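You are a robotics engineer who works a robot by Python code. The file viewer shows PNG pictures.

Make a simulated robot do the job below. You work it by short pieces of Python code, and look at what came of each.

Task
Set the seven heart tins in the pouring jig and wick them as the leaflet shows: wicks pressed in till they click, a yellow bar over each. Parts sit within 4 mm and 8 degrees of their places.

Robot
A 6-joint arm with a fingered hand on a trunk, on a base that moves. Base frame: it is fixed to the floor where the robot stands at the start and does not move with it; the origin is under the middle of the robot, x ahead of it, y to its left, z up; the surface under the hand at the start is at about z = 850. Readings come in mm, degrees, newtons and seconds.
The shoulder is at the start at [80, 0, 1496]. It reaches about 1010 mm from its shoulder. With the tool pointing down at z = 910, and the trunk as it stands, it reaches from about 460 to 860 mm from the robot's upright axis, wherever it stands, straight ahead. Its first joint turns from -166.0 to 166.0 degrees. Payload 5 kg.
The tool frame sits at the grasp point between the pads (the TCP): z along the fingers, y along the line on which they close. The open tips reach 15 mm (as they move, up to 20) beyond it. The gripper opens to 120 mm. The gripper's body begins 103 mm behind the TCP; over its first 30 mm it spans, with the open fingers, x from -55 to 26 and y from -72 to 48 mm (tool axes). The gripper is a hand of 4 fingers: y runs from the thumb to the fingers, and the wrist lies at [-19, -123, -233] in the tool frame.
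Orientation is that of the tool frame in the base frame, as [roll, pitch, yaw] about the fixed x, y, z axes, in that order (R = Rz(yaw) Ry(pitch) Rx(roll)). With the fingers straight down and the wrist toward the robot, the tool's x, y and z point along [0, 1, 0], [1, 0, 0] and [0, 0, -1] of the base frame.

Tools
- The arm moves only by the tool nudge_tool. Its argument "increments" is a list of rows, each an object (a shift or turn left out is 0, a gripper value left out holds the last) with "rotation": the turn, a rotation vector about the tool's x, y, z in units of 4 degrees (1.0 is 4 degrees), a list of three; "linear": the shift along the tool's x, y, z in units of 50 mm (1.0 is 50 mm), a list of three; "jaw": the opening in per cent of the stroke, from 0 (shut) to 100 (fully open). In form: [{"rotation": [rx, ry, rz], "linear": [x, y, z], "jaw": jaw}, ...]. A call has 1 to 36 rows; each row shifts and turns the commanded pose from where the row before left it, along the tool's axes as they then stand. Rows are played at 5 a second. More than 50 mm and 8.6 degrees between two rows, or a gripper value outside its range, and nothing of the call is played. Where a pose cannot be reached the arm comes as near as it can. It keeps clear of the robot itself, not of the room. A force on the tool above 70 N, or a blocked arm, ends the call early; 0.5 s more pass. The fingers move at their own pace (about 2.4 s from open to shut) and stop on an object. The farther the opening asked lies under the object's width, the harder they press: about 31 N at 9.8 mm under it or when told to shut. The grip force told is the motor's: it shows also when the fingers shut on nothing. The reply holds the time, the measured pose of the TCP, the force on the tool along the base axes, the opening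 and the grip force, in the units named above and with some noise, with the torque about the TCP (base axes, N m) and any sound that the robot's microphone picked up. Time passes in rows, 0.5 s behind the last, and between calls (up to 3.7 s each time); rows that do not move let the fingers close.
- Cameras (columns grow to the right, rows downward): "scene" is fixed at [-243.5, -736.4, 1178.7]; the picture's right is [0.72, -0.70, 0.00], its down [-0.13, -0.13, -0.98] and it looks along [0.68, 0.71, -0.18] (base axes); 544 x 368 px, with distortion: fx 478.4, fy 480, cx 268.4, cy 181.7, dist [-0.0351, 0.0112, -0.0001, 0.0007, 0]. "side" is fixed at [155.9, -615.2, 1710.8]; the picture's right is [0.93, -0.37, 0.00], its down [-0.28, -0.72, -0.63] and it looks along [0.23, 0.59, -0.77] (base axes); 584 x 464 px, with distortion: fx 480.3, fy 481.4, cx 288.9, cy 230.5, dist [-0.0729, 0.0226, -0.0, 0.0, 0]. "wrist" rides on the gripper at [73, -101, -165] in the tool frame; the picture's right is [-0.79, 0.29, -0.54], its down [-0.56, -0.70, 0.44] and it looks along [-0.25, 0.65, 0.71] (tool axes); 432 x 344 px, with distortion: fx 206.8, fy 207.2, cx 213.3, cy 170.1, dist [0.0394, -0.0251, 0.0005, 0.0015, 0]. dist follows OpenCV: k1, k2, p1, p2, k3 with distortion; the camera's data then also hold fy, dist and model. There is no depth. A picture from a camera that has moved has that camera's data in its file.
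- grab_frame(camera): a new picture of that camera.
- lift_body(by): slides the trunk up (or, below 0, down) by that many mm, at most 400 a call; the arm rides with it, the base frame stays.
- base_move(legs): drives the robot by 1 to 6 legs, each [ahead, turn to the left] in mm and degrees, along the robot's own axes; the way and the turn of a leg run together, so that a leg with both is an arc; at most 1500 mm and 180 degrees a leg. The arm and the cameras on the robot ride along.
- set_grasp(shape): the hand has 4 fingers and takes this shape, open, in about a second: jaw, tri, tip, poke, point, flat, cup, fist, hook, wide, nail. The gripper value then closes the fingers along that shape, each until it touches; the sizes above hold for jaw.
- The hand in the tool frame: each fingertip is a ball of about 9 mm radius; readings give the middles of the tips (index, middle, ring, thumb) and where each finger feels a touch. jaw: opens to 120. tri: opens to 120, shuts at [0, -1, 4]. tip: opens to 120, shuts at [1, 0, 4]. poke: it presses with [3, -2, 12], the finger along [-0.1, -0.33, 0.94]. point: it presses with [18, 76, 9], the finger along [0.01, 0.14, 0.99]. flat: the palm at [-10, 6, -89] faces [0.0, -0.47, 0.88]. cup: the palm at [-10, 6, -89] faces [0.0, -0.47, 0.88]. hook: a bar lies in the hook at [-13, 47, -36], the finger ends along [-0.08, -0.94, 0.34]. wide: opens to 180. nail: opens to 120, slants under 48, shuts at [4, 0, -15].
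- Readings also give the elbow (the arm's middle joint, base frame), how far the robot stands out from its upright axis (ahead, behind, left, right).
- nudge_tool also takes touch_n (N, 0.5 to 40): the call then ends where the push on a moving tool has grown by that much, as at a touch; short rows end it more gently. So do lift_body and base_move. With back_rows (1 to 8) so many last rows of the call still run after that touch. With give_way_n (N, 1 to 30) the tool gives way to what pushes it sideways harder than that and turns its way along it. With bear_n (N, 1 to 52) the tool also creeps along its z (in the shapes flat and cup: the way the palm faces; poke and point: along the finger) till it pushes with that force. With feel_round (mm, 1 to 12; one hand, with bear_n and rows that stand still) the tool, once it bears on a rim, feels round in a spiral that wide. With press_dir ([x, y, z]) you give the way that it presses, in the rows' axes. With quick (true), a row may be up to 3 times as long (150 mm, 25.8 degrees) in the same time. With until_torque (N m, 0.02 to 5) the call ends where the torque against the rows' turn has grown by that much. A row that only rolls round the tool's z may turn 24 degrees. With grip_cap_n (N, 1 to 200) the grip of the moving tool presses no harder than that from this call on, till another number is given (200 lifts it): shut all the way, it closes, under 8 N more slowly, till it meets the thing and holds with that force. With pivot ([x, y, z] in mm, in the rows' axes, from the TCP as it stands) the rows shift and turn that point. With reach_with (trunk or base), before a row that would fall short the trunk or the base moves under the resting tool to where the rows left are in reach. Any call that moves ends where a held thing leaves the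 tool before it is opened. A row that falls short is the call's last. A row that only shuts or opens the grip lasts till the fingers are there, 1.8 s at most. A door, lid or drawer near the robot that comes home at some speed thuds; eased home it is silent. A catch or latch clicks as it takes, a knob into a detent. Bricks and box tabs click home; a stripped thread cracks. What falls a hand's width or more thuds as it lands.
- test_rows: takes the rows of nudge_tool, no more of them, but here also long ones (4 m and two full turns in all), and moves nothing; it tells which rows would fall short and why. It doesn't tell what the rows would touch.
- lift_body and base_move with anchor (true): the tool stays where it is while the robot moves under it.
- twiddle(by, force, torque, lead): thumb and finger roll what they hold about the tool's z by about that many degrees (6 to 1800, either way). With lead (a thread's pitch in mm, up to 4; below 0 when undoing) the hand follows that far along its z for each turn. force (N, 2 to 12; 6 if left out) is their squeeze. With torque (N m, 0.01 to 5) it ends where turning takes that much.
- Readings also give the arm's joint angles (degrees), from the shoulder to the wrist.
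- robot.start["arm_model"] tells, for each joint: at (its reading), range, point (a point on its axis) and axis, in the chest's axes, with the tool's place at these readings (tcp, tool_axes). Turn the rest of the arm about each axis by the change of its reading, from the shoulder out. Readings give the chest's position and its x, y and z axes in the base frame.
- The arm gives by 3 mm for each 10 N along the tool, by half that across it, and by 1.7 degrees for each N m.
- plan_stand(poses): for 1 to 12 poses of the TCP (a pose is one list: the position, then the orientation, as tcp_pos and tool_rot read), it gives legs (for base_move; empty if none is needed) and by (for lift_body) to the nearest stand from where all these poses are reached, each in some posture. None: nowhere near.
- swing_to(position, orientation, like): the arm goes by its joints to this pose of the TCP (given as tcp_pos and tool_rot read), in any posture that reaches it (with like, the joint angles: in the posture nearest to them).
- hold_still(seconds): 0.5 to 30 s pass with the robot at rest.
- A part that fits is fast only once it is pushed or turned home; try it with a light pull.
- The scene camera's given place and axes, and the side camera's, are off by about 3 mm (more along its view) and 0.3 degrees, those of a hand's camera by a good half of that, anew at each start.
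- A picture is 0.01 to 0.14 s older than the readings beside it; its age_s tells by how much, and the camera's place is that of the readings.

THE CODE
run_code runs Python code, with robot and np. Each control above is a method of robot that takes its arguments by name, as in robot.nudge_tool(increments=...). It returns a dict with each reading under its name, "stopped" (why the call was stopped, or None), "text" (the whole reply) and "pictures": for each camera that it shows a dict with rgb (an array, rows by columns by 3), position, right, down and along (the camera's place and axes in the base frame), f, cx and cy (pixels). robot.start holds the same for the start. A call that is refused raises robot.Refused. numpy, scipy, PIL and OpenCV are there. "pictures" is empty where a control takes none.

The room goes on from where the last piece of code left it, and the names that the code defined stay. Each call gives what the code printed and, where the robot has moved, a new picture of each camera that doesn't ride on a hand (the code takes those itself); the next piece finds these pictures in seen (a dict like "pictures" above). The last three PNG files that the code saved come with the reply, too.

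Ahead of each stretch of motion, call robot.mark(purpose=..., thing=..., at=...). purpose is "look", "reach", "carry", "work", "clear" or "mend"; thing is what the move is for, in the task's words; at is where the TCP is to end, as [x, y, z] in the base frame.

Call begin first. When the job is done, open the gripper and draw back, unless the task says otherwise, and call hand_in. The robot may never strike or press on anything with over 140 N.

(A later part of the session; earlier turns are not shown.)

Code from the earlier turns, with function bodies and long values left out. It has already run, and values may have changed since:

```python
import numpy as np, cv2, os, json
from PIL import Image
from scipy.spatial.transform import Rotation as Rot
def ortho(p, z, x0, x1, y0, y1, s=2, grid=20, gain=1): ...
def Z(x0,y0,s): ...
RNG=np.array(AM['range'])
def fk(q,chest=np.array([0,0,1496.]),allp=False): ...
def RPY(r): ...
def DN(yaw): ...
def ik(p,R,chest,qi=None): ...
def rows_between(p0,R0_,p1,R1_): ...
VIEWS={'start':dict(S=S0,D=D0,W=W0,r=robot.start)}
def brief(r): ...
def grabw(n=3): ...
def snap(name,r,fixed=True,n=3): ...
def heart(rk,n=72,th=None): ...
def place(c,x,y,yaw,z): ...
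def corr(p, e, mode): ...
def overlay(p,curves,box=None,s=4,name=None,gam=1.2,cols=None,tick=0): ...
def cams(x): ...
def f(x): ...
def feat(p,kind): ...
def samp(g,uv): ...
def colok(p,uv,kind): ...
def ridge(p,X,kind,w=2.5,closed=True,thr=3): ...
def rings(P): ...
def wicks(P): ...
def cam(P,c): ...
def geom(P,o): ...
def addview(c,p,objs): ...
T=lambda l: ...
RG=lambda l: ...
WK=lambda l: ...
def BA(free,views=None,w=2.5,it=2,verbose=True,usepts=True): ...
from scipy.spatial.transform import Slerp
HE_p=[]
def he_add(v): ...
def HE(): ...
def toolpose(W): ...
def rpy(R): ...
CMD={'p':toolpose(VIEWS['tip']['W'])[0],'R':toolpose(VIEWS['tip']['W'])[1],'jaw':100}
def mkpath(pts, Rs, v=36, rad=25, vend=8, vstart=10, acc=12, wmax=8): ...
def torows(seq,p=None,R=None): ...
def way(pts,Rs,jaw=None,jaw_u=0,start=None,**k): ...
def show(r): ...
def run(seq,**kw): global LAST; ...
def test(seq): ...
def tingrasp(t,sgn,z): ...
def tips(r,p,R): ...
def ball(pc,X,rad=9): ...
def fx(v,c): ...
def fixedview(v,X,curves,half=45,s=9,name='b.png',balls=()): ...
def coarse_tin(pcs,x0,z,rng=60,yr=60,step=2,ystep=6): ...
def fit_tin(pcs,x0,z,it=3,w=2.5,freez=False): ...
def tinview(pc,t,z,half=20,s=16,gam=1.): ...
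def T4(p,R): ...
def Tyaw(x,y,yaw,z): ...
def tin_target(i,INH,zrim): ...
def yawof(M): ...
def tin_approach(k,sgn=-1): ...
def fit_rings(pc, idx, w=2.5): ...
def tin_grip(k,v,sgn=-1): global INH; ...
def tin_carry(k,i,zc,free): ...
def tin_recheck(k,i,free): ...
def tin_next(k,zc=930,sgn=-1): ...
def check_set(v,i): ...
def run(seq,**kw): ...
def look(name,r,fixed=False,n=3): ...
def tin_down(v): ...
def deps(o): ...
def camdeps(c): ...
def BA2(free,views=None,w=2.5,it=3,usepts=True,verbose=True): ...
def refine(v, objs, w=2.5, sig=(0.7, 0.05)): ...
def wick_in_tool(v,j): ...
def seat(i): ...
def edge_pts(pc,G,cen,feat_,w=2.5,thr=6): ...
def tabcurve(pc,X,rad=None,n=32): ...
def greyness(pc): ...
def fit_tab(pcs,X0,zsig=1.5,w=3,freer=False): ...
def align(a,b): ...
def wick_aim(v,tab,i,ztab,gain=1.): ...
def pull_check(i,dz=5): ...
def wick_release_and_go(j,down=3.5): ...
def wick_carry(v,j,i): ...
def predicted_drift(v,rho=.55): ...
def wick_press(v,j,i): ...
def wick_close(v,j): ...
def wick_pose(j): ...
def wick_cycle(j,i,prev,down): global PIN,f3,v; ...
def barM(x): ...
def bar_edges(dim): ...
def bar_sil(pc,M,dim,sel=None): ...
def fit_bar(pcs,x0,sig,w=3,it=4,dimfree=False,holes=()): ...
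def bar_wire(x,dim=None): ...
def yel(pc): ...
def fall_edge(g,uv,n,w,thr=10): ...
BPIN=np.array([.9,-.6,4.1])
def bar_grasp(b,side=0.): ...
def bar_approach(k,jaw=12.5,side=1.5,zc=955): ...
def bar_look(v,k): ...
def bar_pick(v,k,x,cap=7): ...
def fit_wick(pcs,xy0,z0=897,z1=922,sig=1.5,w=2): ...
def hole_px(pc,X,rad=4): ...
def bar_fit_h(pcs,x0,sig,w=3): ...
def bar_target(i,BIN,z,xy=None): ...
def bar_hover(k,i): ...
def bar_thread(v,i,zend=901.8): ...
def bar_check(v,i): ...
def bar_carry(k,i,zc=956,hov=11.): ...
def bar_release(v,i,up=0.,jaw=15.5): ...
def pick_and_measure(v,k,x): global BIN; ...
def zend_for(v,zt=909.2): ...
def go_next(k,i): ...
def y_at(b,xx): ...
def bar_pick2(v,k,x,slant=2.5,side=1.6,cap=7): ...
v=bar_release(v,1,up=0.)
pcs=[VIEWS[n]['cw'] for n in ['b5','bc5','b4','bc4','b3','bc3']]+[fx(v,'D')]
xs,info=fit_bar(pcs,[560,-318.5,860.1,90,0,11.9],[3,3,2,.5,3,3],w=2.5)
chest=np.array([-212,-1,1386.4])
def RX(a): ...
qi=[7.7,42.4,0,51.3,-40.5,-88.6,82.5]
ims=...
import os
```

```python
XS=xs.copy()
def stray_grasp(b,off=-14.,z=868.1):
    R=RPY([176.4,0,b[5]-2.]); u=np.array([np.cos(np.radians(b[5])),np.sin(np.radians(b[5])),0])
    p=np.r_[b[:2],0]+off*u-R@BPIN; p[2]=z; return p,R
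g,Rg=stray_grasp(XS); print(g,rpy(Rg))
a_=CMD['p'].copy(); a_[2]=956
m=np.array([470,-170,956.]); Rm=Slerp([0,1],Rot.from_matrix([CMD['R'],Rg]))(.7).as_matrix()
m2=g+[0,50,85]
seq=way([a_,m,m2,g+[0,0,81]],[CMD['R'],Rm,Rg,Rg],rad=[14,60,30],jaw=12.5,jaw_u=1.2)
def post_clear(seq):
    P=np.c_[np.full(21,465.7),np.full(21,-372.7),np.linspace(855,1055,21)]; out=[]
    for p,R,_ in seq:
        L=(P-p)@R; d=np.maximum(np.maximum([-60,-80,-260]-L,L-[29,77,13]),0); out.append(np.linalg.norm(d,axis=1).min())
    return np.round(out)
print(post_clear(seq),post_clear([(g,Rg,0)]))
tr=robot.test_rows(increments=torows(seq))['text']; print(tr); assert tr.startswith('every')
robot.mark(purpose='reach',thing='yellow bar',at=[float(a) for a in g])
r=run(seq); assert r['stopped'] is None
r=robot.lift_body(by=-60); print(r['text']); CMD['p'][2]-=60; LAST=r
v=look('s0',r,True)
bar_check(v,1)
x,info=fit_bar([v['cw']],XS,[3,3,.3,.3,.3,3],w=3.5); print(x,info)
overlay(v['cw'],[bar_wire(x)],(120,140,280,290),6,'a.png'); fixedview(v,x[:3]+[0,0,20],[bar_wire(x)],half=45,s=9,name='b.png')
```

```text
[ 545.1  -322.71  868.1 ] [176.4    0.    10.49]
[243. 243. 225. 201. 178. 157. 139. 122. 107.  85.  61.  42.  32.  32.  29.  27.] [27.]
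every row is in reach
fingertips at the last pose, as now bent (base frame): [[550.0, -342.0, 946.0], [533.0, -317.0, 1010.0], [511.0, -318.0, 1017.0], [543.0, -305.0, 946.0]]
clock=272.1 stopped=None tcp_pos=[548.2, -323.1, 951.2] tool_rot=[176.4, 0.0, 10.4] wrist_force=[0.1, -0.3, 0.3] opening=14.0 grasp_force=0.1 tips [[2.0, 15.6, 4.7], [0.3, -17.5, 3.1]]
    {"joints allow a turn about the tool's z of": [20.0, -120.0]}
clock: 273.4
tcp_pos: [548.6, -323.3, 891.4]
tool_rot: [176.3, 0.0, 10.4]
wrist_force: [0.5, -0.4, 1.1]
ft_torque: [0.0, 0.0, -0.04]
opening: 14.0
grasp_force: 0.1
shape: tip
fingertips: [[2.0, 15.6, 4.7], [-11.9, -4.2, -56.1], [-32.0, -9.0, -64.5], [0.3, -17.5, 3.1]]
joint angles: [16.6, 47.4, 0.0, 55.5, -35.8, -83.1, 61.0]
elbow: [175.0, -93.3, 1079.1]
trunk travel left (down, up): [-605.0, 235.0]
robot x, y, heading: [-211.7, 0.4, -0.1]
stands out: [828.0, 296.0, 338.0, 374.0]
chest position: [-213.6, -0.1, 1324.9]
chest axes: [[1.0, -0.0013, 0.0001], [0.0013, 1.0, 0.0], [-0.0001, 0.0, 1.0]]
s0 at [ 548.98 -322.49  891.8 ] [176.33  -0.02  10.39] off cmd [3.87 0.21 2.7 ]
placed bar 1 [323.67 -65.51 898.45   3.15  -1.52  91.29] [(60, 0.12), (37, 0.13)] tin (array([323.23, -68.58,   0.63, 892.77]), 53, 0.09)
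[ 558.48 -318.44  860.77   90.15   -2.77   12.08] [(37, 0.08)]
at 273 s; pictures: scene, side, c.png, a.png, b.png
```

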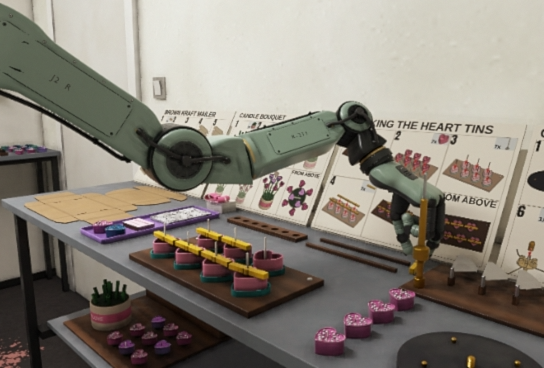

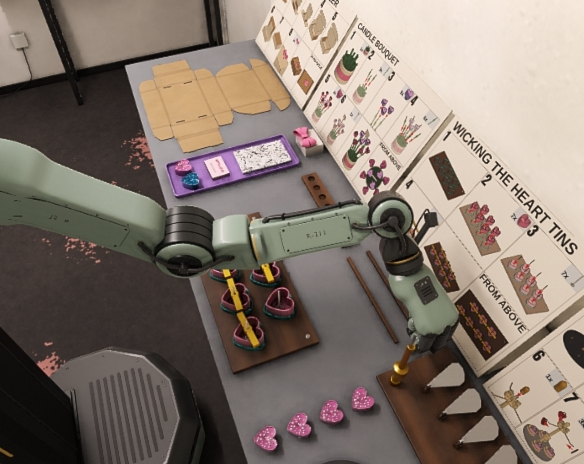

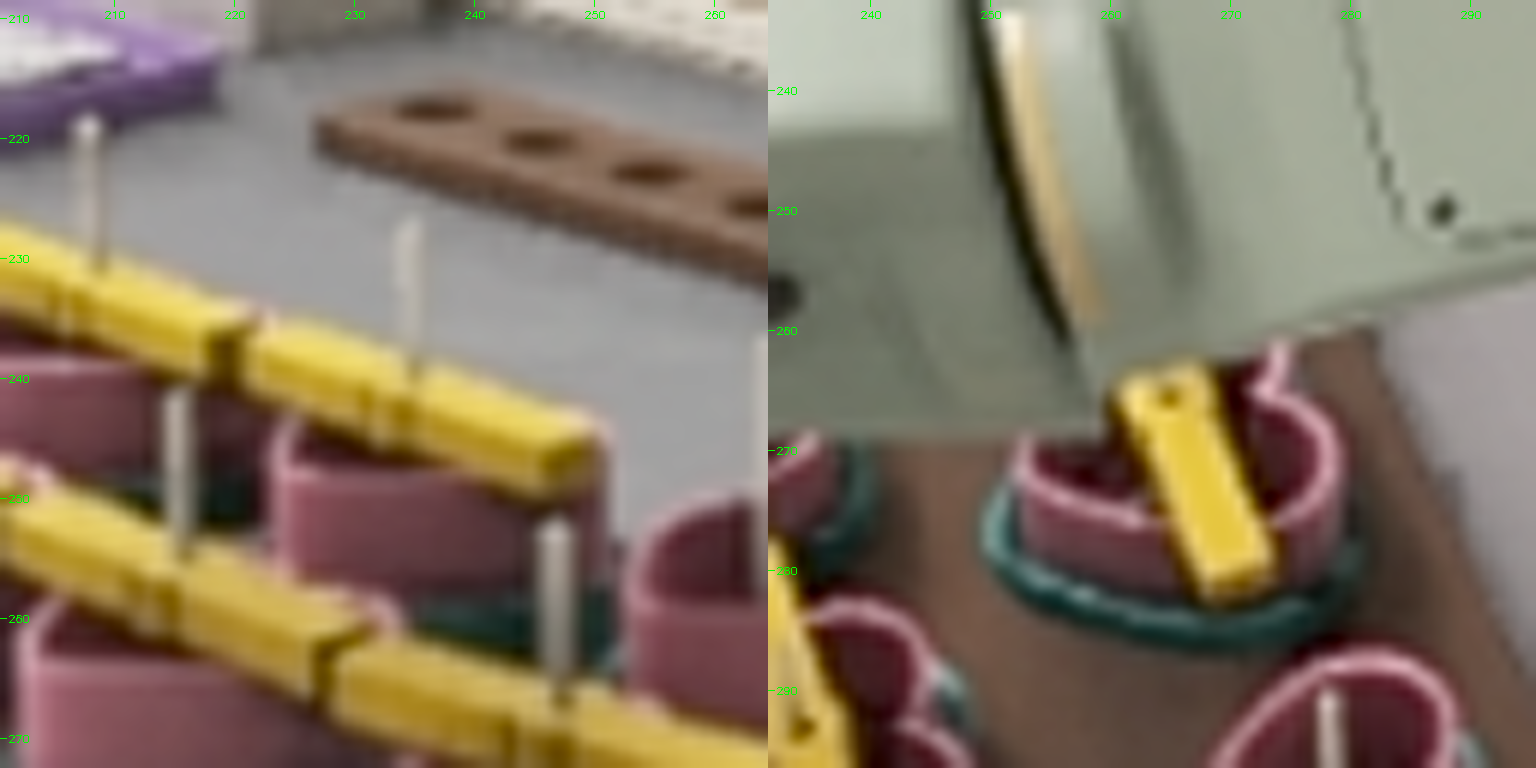

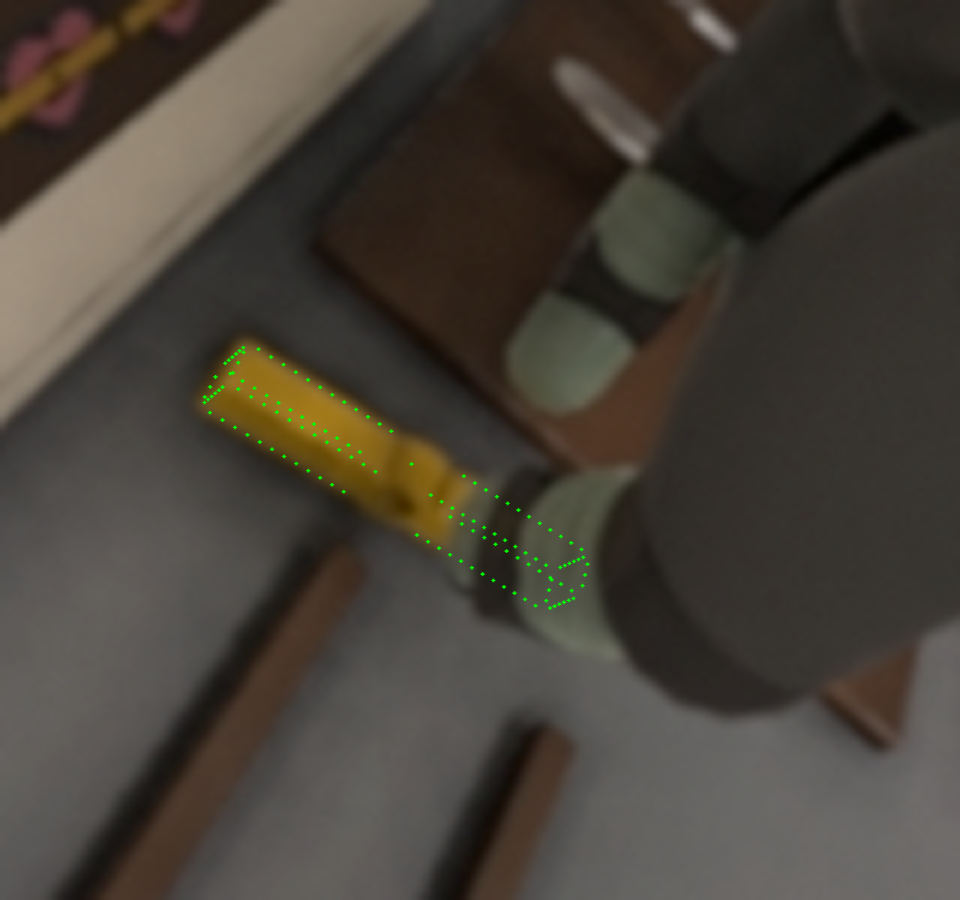

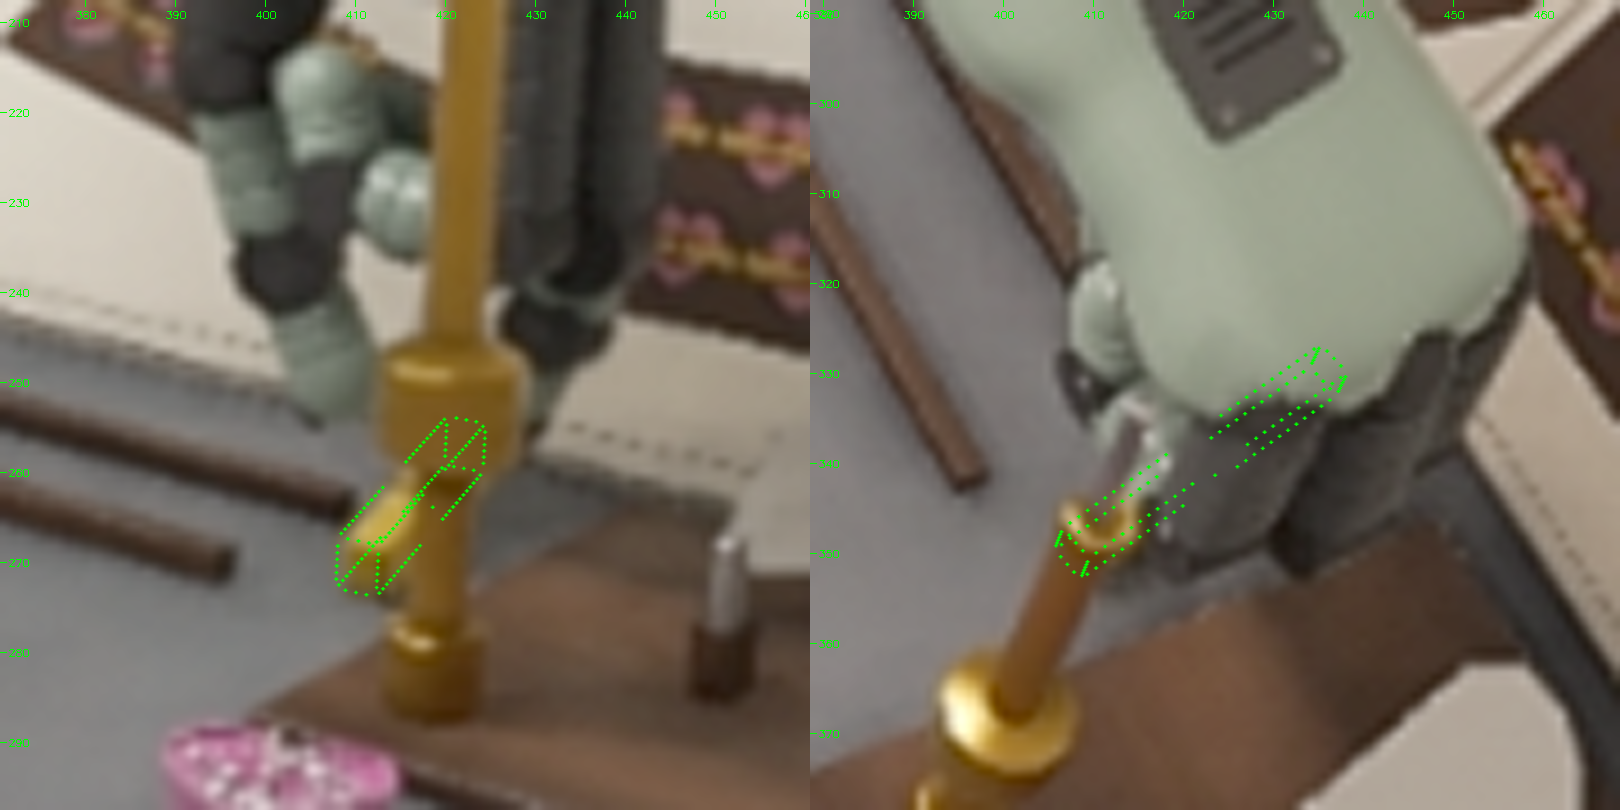

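```python
g1,Rg=stray_grasp(x,-14.3); g1[1]+=.4
dr=predicted_drift(v,.75); c1=CMD['p']+(g1-v['p'])-dr+[0,0,.8]; print(g1,c1,CMD['p'])
seq=[(c1+d,Rg,None) for d in ([1,0,17],[0,0,12],[0,0,7.5],[0,0,4],[0,0,1.8],[0,0,.4],[0,0,-.8])]
r=run(seq,touch_n=2)
v=look('s1',r,True)
x,info=fit_bar([v['cw']],XS,[3,3,.3,.3,.3,3],w=3.5); print(x,info)
print((np.linalg.inv(T4(v['p'],v['R']))@barM(x))[:3,3], tips(r,v['p'],v['R']))
overlay(v['cw'],[bar_wire(x)],(140,160,280,290),7,'a.png'); fixedview(v,x[:3]+[-10,0,10],[],half=32,s=12,name='b.png')
```

```text
[ 543.67 -321.53  868.1 ] [ 540.77 -321.69  866.2 ] [ 545.1  -322.71  889.1 ]
clock=275.4 stopped=None tcp_pos=[544.2, -322.1, 866.6] tool_rot=[176.5, 0.0, 9.8] wrist_force=[0.0, 0.4, -0.4] opening=14.0 grasp_force=0.0 tips [[2.0, 15.6, 4.7], [0.3, -17.5, 3.1]]
    {"joints allow a turn about the tool's z of": [20.0, -120.0]}
s1 at [ 544.44 -321.95  867.08] [176.37   0.09   9.83] off cmd [ 3.67 -0.26  1.69]
[ 558.52 -318.01  860.76   90.15   -2.78   12.31] [(34, 0.07)]
[14.55 -1.87  6.19] [array([ 549.11, -337.24,  863.38]), array([ 541.78, -304.88,  862.88])]
at 275 s; pictures: scene, side, a.png, b.png
```

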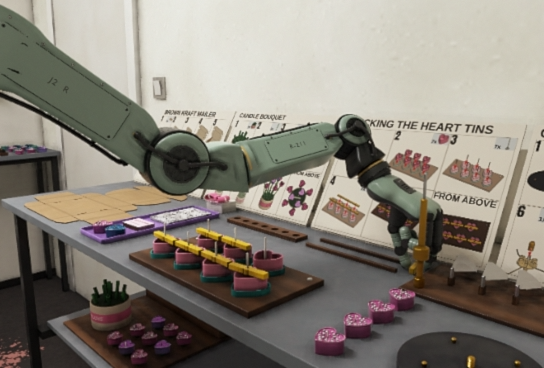

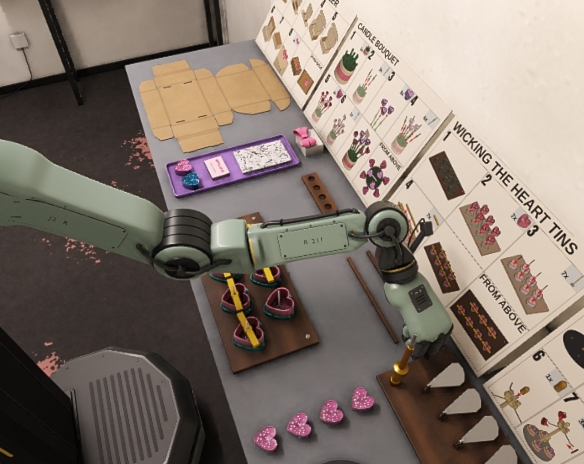

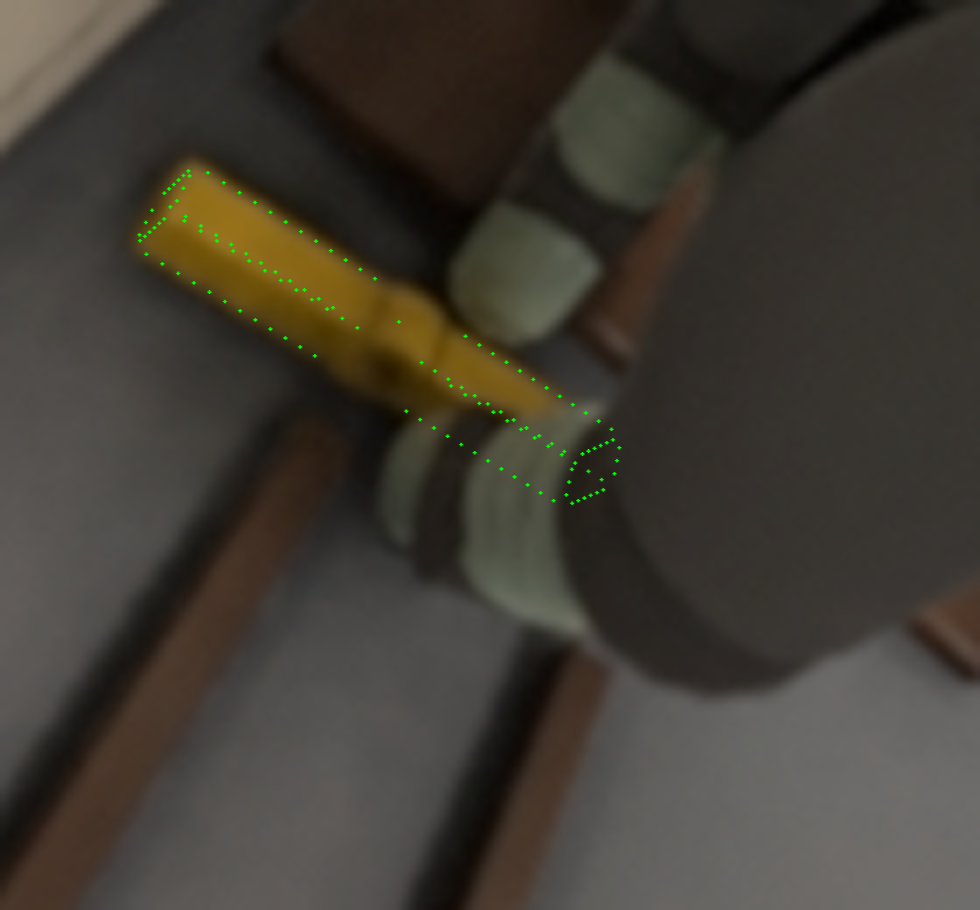

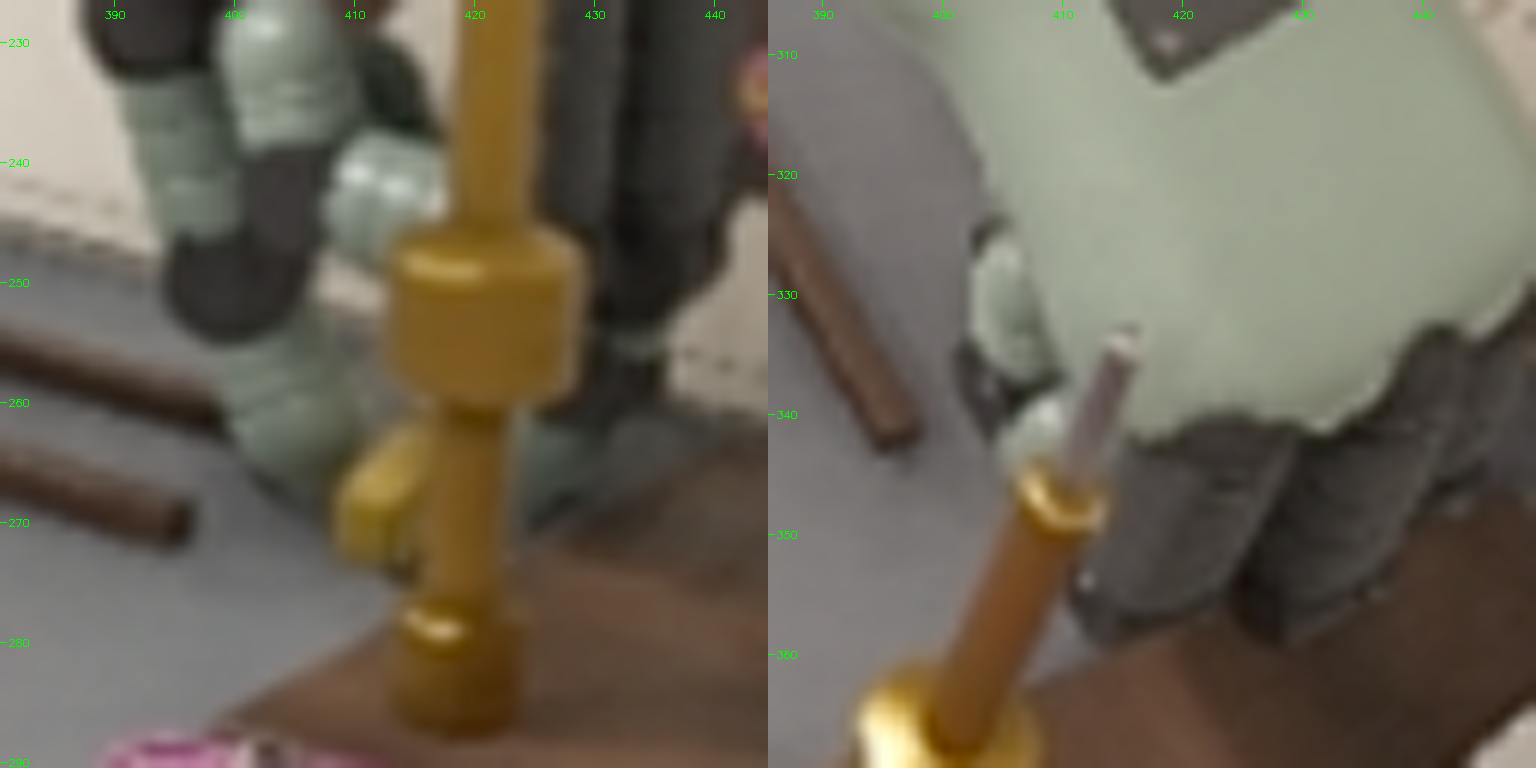

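```python
c=CMD['p'].copy()
r=run([(c+[0,.3,-.7],Rg,None),(c+[0,.6,-1.4],Rg,None)],touch_n=1.8)
if r['stopped']: CMD['p'][2]=r['tcp_pos'][2]-1.2
r=run([(CMD['p'],Rg,0)],grip_cap_n=7)
v=look('s2',r,True)
x,info=fit_bar([v['cw']],XS,[3,3,.3,3,.3,3],w=3.5); print(x,info)
BIN=np.linalg.inv(T4(v['p'],v['R']))@barM(x); print(BIN, tips(r,v['p'],v['R']))
overlay(v['cw'],[bar_wire(x)],(140,160,280,290),7,'a.png'); fixedview(v,x[:3]+[-10,0,10],[],half=32,s=12,name='b.png')
```

```text
clock=276.3 stopped=None tcp_pos=[544.9, -321.6, 866.3] tool_rot=[176.4, 0.0, 10.0] wrist_force=[-0.4, 0.3, 0.5] opening=14.0 grasp_force=0.0 tips [[2.0, 15.6, 4.7], [-1.0, -17.8, 2.4]]
    {"joints allow a turn about the tool's z of": [20.0, -120.0]}
clock=277.6 stopped=None tcp_pos=[544.7, -321.7, 865.9] tool_rot=[176.4, 0.0, 10.0] wrist_force=[0.7, -0.6, 0.4] opening=3.2 grasp_force=6.7 tips [[2.8, 9.4, 5.0], [0.8, -13.2, 2.8]]
    {'mean force': [-0.09, -0.03, 0.25], 'touch': [[1.9, 4.2, 5.5], None, None, [-0.3, -4.4, 3.0]], "joints allow a turn about the tool's z of": [20.0, -120.0]}
s2 at [ 545.06 -321.34  867.96] [176.34   0.05   9.87] off cmd [ 4.29 -0.26  3.96]
[ 558.64 -318.28  860.76   90.8    -2.75   15.78] [(32, 0.08)]
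[[ 0.99 -0.05  0.1  13.91]
 [-0.1   0.08  0.99 -1.15]
 [-0.06 -1.    0.08  7.12]
 [ 0.    0.    0.    1.  ]] [array([ 549.48, -330.42,  863.57]), array([ 543.62, -308.41,  864.32])]
at 278 s; pictures: scene, side, a.png, b.png
```

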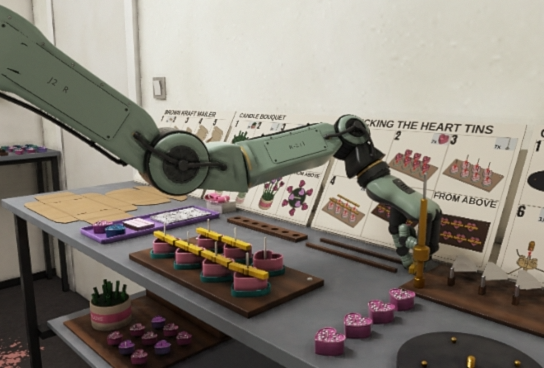

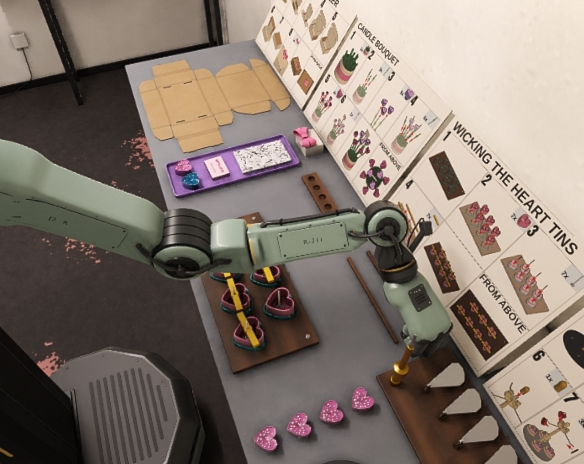

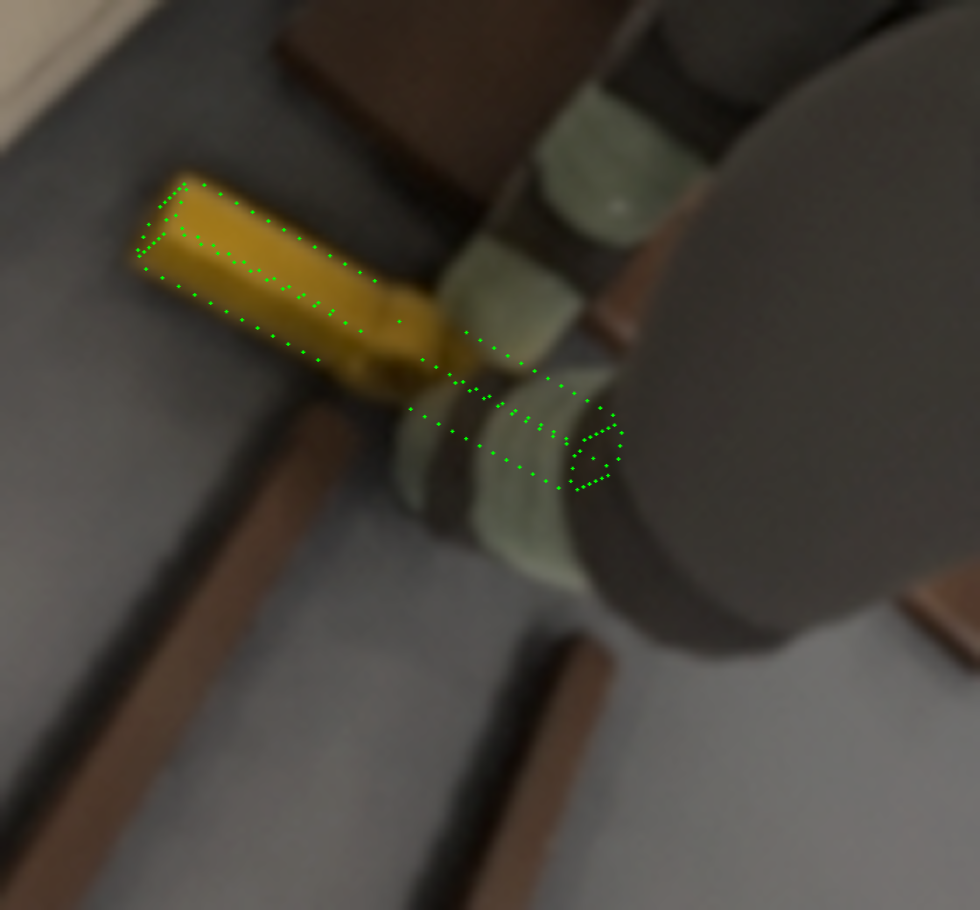

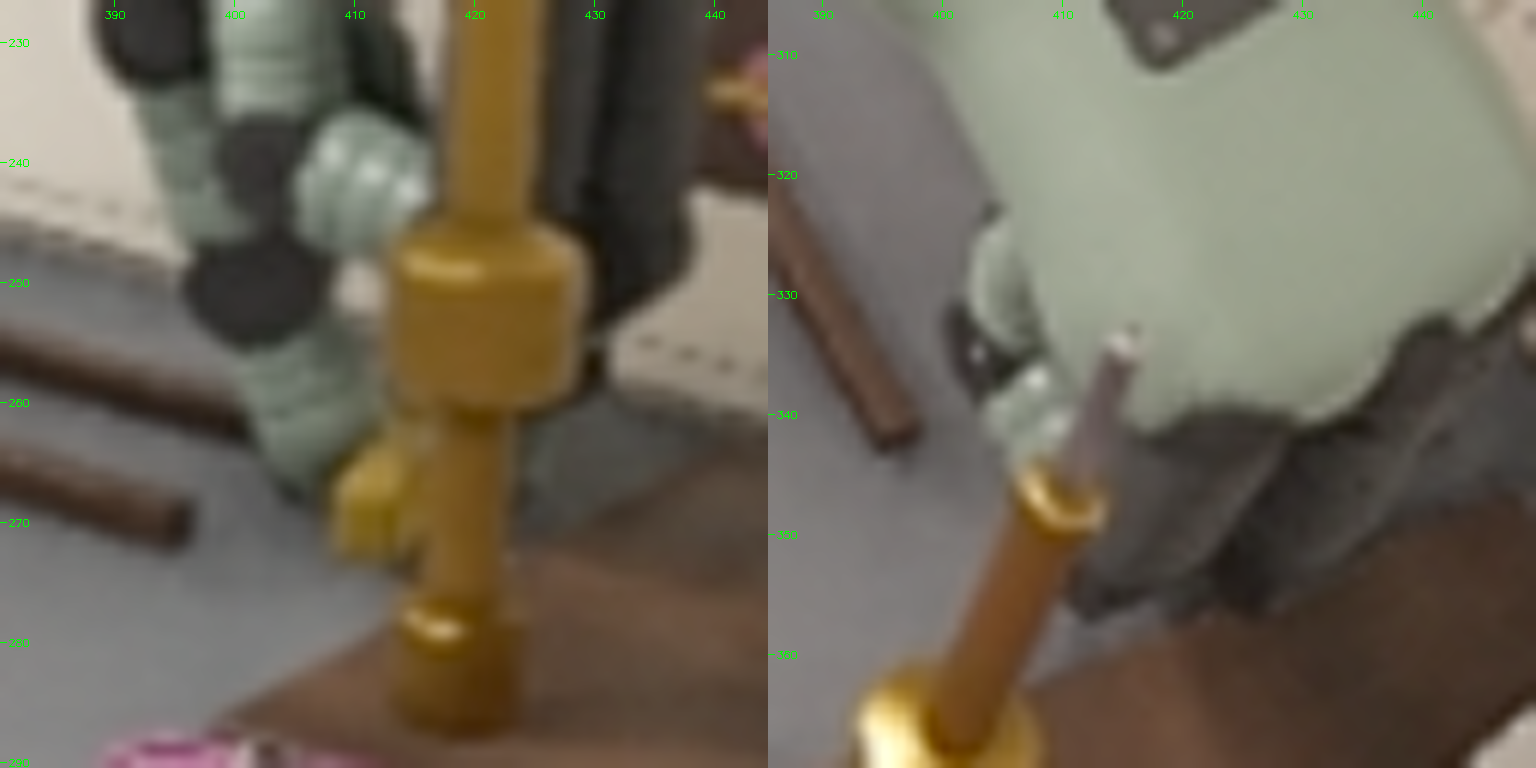

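```python
BIN[2,3]=6.5; BIN[1,3]=-1.5
THS=38.
Mb=barM([542.5,-262,867.7+9,90-THS,0,0]); Th=Mb@np.linalg.inv(BIN); pt,Rt=Th[:3,3],Th[:3,:3]; print(pt,rpy(Rt))
print('tips at contact',[ (pt-[0,0,9]+Rt@np.array(t)).round(1) for t in ([2.5,10.3,5.5],[0.3,-13,3.3])])
off=np.array([2.5,-.3,1.2]); pc_=pt-off
Rm=Slerp([0,1],Rot.from_matrix([CMD['R'],Rt]))(.75).as_matrix()
seq=way([CMD['p']+[0,2,26],pc_+[0,-8,16],pc_],[CMD['R'],Rm,Rt],rad=[14,12],v=24,vstart=5,acc=7,vend=5,wmax=7)
print(post_clear(seq)); tr=robot.test_rows(increments=torows(seq))['text']; print(tr); assert tr.startswith('every')
robot.mark(purpose='carry',thing='yellow bar',at=[float(a) for a in pt-[0,0,9]])
r=run(seq); assert r['stopped'] is None
v=look('s3',r,True)
M=T4(v['p'],v['R'])@BIN; x0=np.r_[M[:3,3],rpy(M[:3,:3])]
x,info=fit_bar([v['cw'],fx(v,'S'),fx(v,'D')],x0,[2,2,2,4,4,4],w=2.5); print('pred',x0,'\nfit',x,info, tips(r,v['p'],v['R']))
overlay(v['cw'],[bar_wire(x)],(130,150,290,300),6,'a.png'); fixedview(v,x[:3]+[-10,0,0],[bar_wire(x)],half=32,s=12,name='b.png')
```

```text
[ 528.89 -257.18  882.13] [137.48  -1.53  -6.36]
tips at contact [array([ 530. , -268.7,  876.1]), array([ 530.3, -249.9,  861.9])]
[23. 23. 21. 18. 13. 18. 31. 42. 50. 54. 56.]
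every row is in reach
fingertips at the last pose, as now bent (base frame): [[532.0, -268.0, 886.0], [522.0, -210.0, 926.0], [503.0, -199.0, 930.0], [531.0, -249.0, 872.0]]
clock=280.1 stopped=None tcp_pos=[529.7, -258.5, 884.9] tool_rot=[138.8, -1.5, -6.1] wrist_force=[0.6, 0.4, -0.1] opening=1.0 grasp_force=6.5 tips [[2.0, 9.7, 6.1], [-0.1, -12.9, 3.8]]
    {'touch': [[2.1, 4.8, 5.3], None, None, [1.2, -5.7, 4.2]], "joints allow a turn about the tool's z of": [0.0, 0.0]}
s3 at [ 530.07 -257.8   884.98] [138.8   -1.41  -5.92] off cmd [ 3.68 -0.93  4.05]
pred [ 543.72 -262.39  879.45   53.32   -0.03    0.47] 
fit [ 545.36 -264.55  879.89   53.78   -0.83   -2.25] [(6, 0.41), (56, 0.13), (55, 0.13)] [array([ 530.85, -269.26,  886.83]), array([ 530.99, -250.66,  873.63])]
at 280 s; pictures: scene, side, a.png, b.png
```

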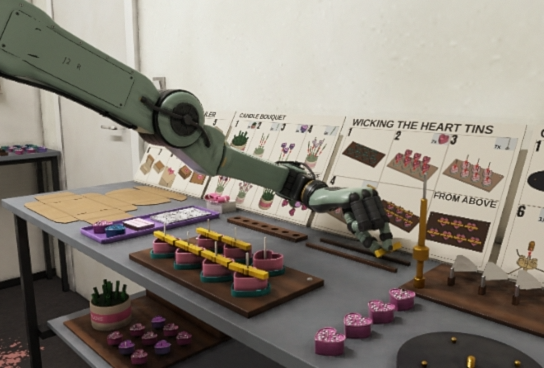

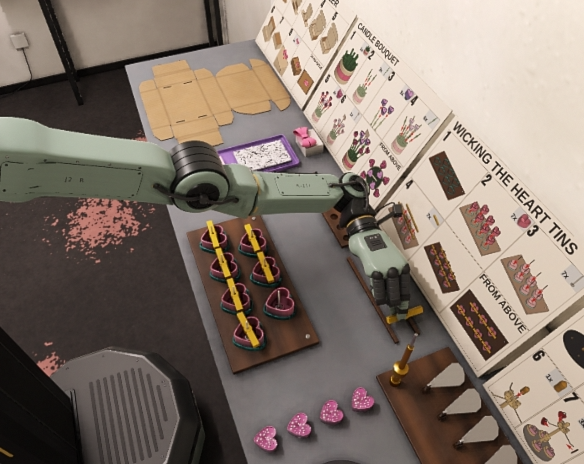

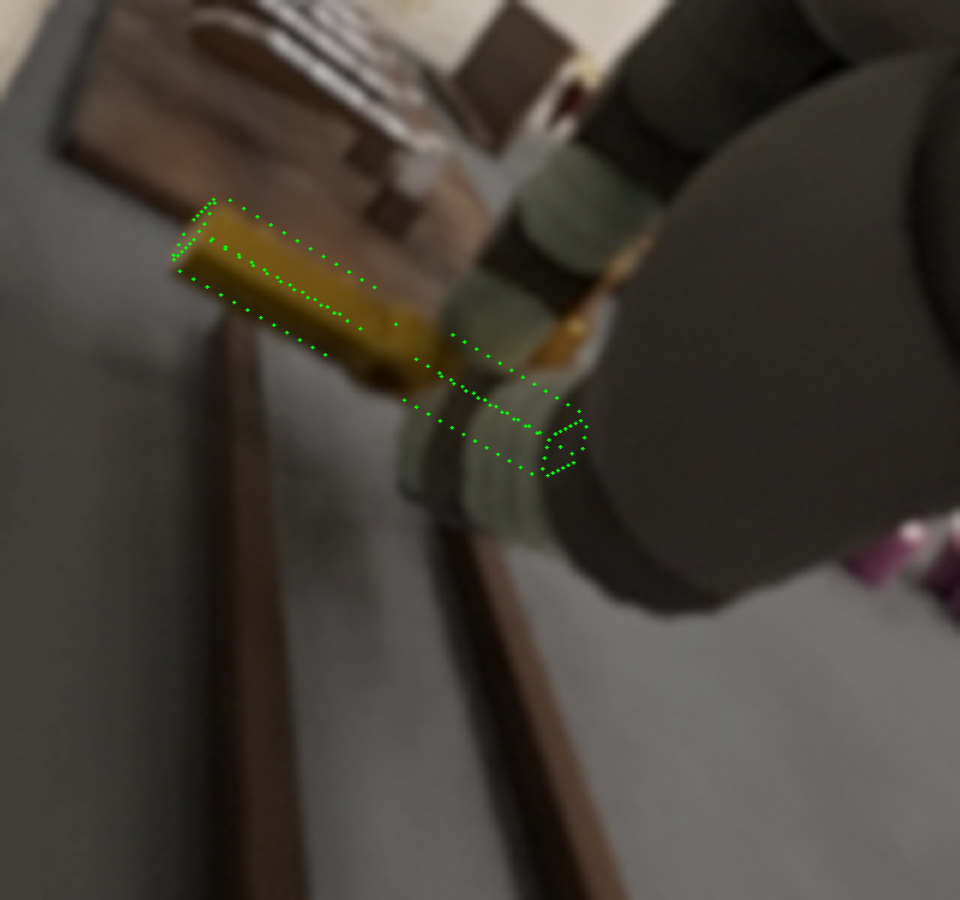

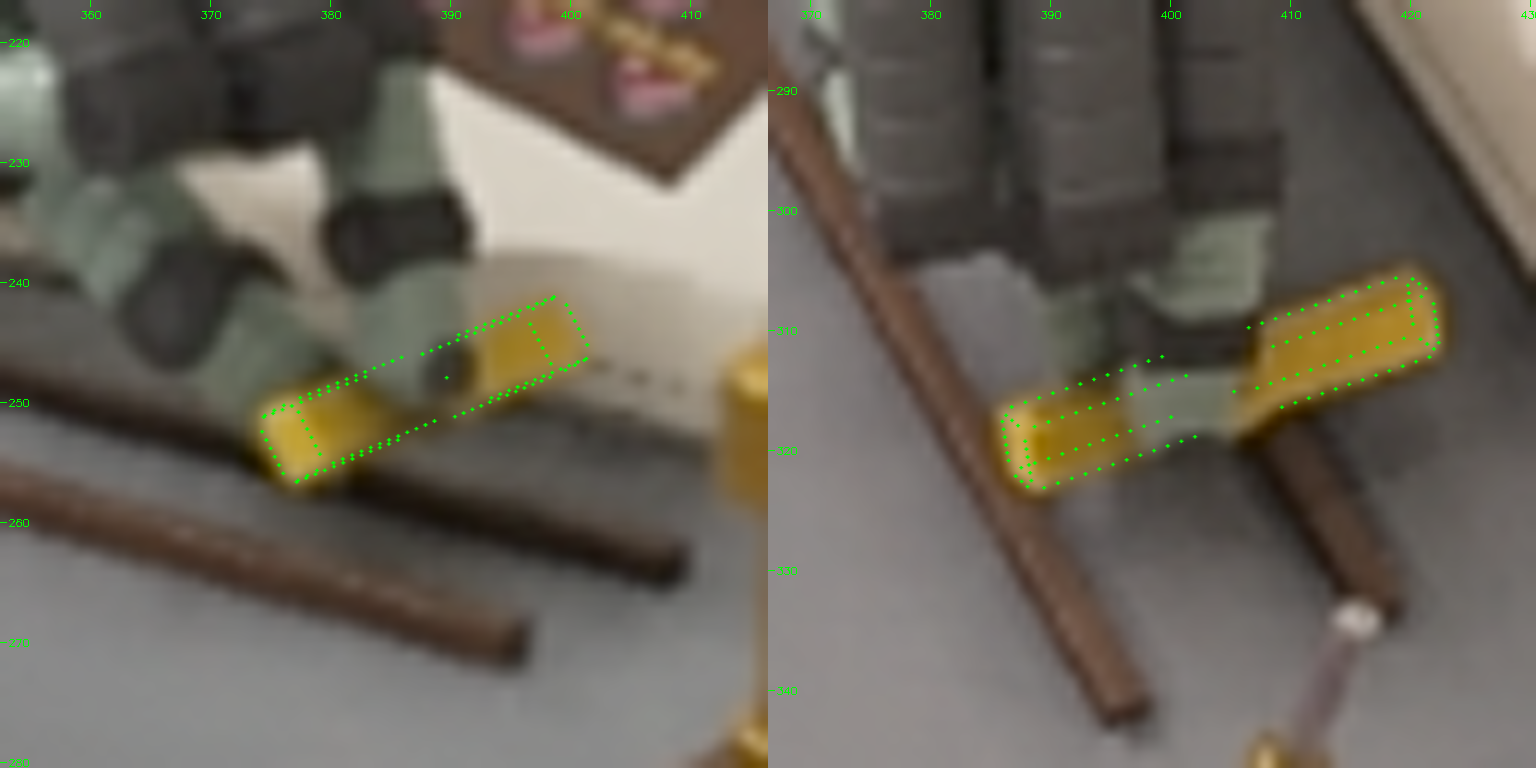

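```python
print(LAST['joint angles'],LAST['chest position'])
c=CMD['p'].copy(); Rc=CMD['R'].copy()
seq=[(c+d,Rc,None) for d in ([-1.5,0,-3],[-3,0,-6.5],[-3,0,-9],[-3,0,-11],[-3,0,-12.5],[-3,0,-14])]
print(robot.test_rows(increments=torows(seq))['text'])
seq2=seq+[(c+[-3,16,-8],Rc,None)]
print(robot.test_rows(increments=torows(seq2))['text'])
print(ik(c+[0,0,-13],Rc,np.array(LAST['chest position']),LAST['joint angles']))
```

```text
[0.9, 56.2, 0.0, 13.8, -77.3, -90.3, 112.1] [-213.0, -0.2, 1326.3]
every row is in reach
fingertips at the last pose, as now bent (base frame): [[526.0, -269.0, 874.0], [517.0, -209.0, 921.0], [495.0, -199.0, 926.0], [526.0, -250.0, 860.0]]
every row is in reach
fingertips at the last pose, as now bent (base frame): [[525.0, -253.0, 880.0], [517.0, -193.0, 928.0], [495.0, -183.0, 933.0], [526.0, -234.0, 867.0]]
(array([  0.75,  55.45,   0.  ,  11.92, -78.14, -89.39, 114.89]), np.float64(6.351751641254568))
at 280 s; pictures: scene, side
```

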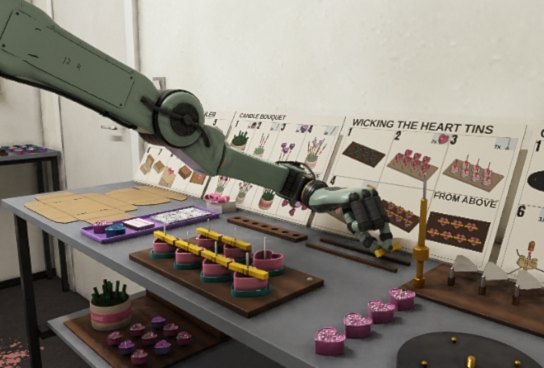

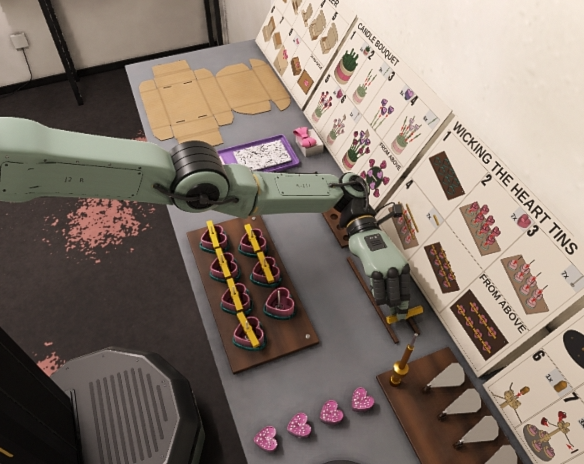

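```python
r=robot.lift_body(by=-9,touch_n=3); print(r['stopped'],r['tcp_pos'],r['tool_rot'],r['wrist_force'],r['chest position']); assert r['stopped'] is None; CMD['p'][2]-=9; LAST=r
c=CMD['p'].copy()
seq=[(c+d,Rc,None) for d in ([-2,0,0],[-3,0,-.5],[-3,0,-1.3],[-3,0,-2.])]
r=run(seq,touch_n=1.8)
v=look('s4',r,True); print(r['joint angles'])
M=T4(v['p'],v['R'])@BIN; x0=np.r_[M[:3,3],rpy(M[:3,:3])]
x,info=fit_bar([fx(v,'S'),fx(v,'D')],x0+[1.5,-2,0,0,0,-2],[2,2,2,4,4,4],w=2.5); print('pred',x0,'\nfit',x,info, tips(r,v['p'],v['R']))
overlay(v['cw'],[],(130,150,290,300),6,'a.png',gam=1.6); fixedview(v,x[:3]+[-10,0,0],[bar_wire(x)],half=32,s=12,name='b.png')
```

```text
None [529.5, -257.4, 877.1] [139.0, -1.3, -6.1] [-0.3, 0.3, 0.4] [-212.5, 0.2, 1317.9]
clock=282.2 stopped=None tcp_pos=[526.0, -257.4, 874.5] tool_rot=[139.0, -1.3, -6.1] wrist_force=[-0.2, 0.9, 0.6] opening=1.0 grasp_force=7.0 tips [[2.0, 9.7, 6.1], [-0.1, -12.9, 3.8]]
    {'touch': [[2.1, 4.2, 4.8], None, None, [1.6, -5.1, 3.6]], "joints allow a turn about the tool's z of": [0.0, -180.0]}
Traceback (most recent call last):
  File "code93", line 5, in <module>
    v=look('s4',r,True); print(r['joint angles'])
  File "code28", line 8, in look
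    v=_look0(name,r,fixed,n)
  File "code21", line 5, in look
    v=snap(name,r,fixed,n); he_add(v); p_,R_=toolpose(v['W']); v['p']=p_;v['R']=R_; v['cw']=corr(v['W'],PAR['eW'],0)
                            ~~~~~~^^^
  File "code14", line 5, in he_add
    R=RPY(v['r']['tool_rot']); HE_p.append(R.T@(v['W']['position']-np.array(v['r']['tcp_pos']))); HE_R.append(Rc(v['W'])@R)
                                                                                                              ~~^^^^^^^^
TypeError: 'numpy.ndarray' object is not callable
at 282 s; pictures: scene, side
```

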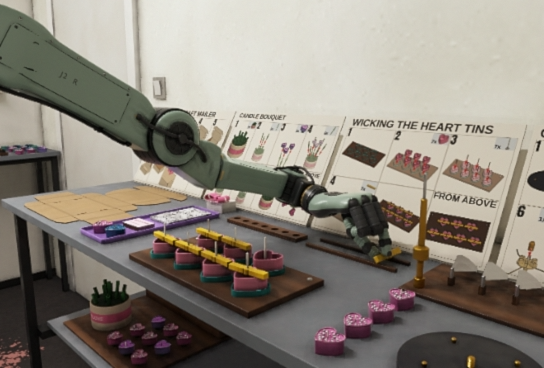

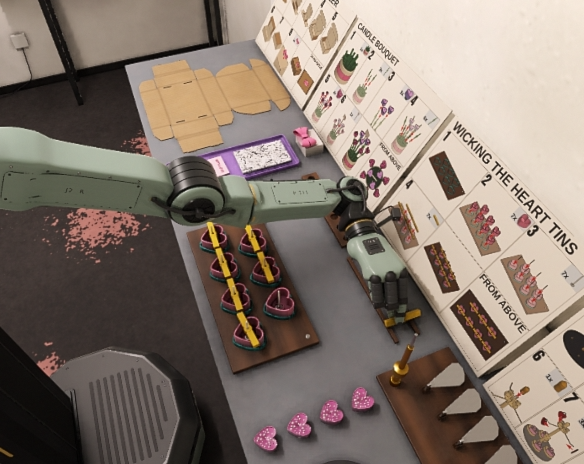

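```python
import linecache
ls=linecache.getlines('code2'); i0=[i for i,l in enumerate(ls) if l.startswith('def Rc')][0]; j=i0+1
while j<len(ls) and ls[j].startswith((' ','\t')): j+=1
src=''.join(ls[i0:j]); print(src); Rroll=Rc.copy(); exec(src,globals()); HE_p.pop()
v=look('s4',LAST,True); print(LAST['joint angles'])
M=T4(v['p'],v['R'])@BIN; x0=np.r_[M[:3,3],rpy(M[:3,:3])]
x,info=fit_bar([fx(v,'S'),fx(v,'D')],x0+[1.5,-2,0,0,0,-2],[2,2,2,4,4,4],w=2.5); print('pred',x0,'\nfit',x,info, tips(LAST,v['p'],v['R']))
overlay(v['cw'],[],(130,150,290,300),6,'a.png',gam=1.6); fixedview(v,x[:3]+[-10,0,0],[bar_wire(x)],half=32,s=12,name='b.png')
```

```text
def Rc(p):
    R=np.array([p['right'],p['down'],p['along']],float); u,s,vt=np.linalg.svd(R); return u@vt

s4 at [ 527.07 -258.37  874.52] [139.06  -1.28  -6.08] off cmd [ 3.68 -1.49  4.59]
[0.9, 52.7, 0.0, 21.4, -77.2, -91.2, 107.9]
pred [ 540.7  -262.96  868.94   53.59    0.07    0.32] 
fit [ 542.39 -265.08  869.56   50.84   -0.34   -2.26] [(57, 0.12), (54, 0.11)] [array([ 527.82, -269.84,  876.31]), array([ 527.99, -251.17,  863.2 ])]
at 282 s; pictures: a.png, b.png
```

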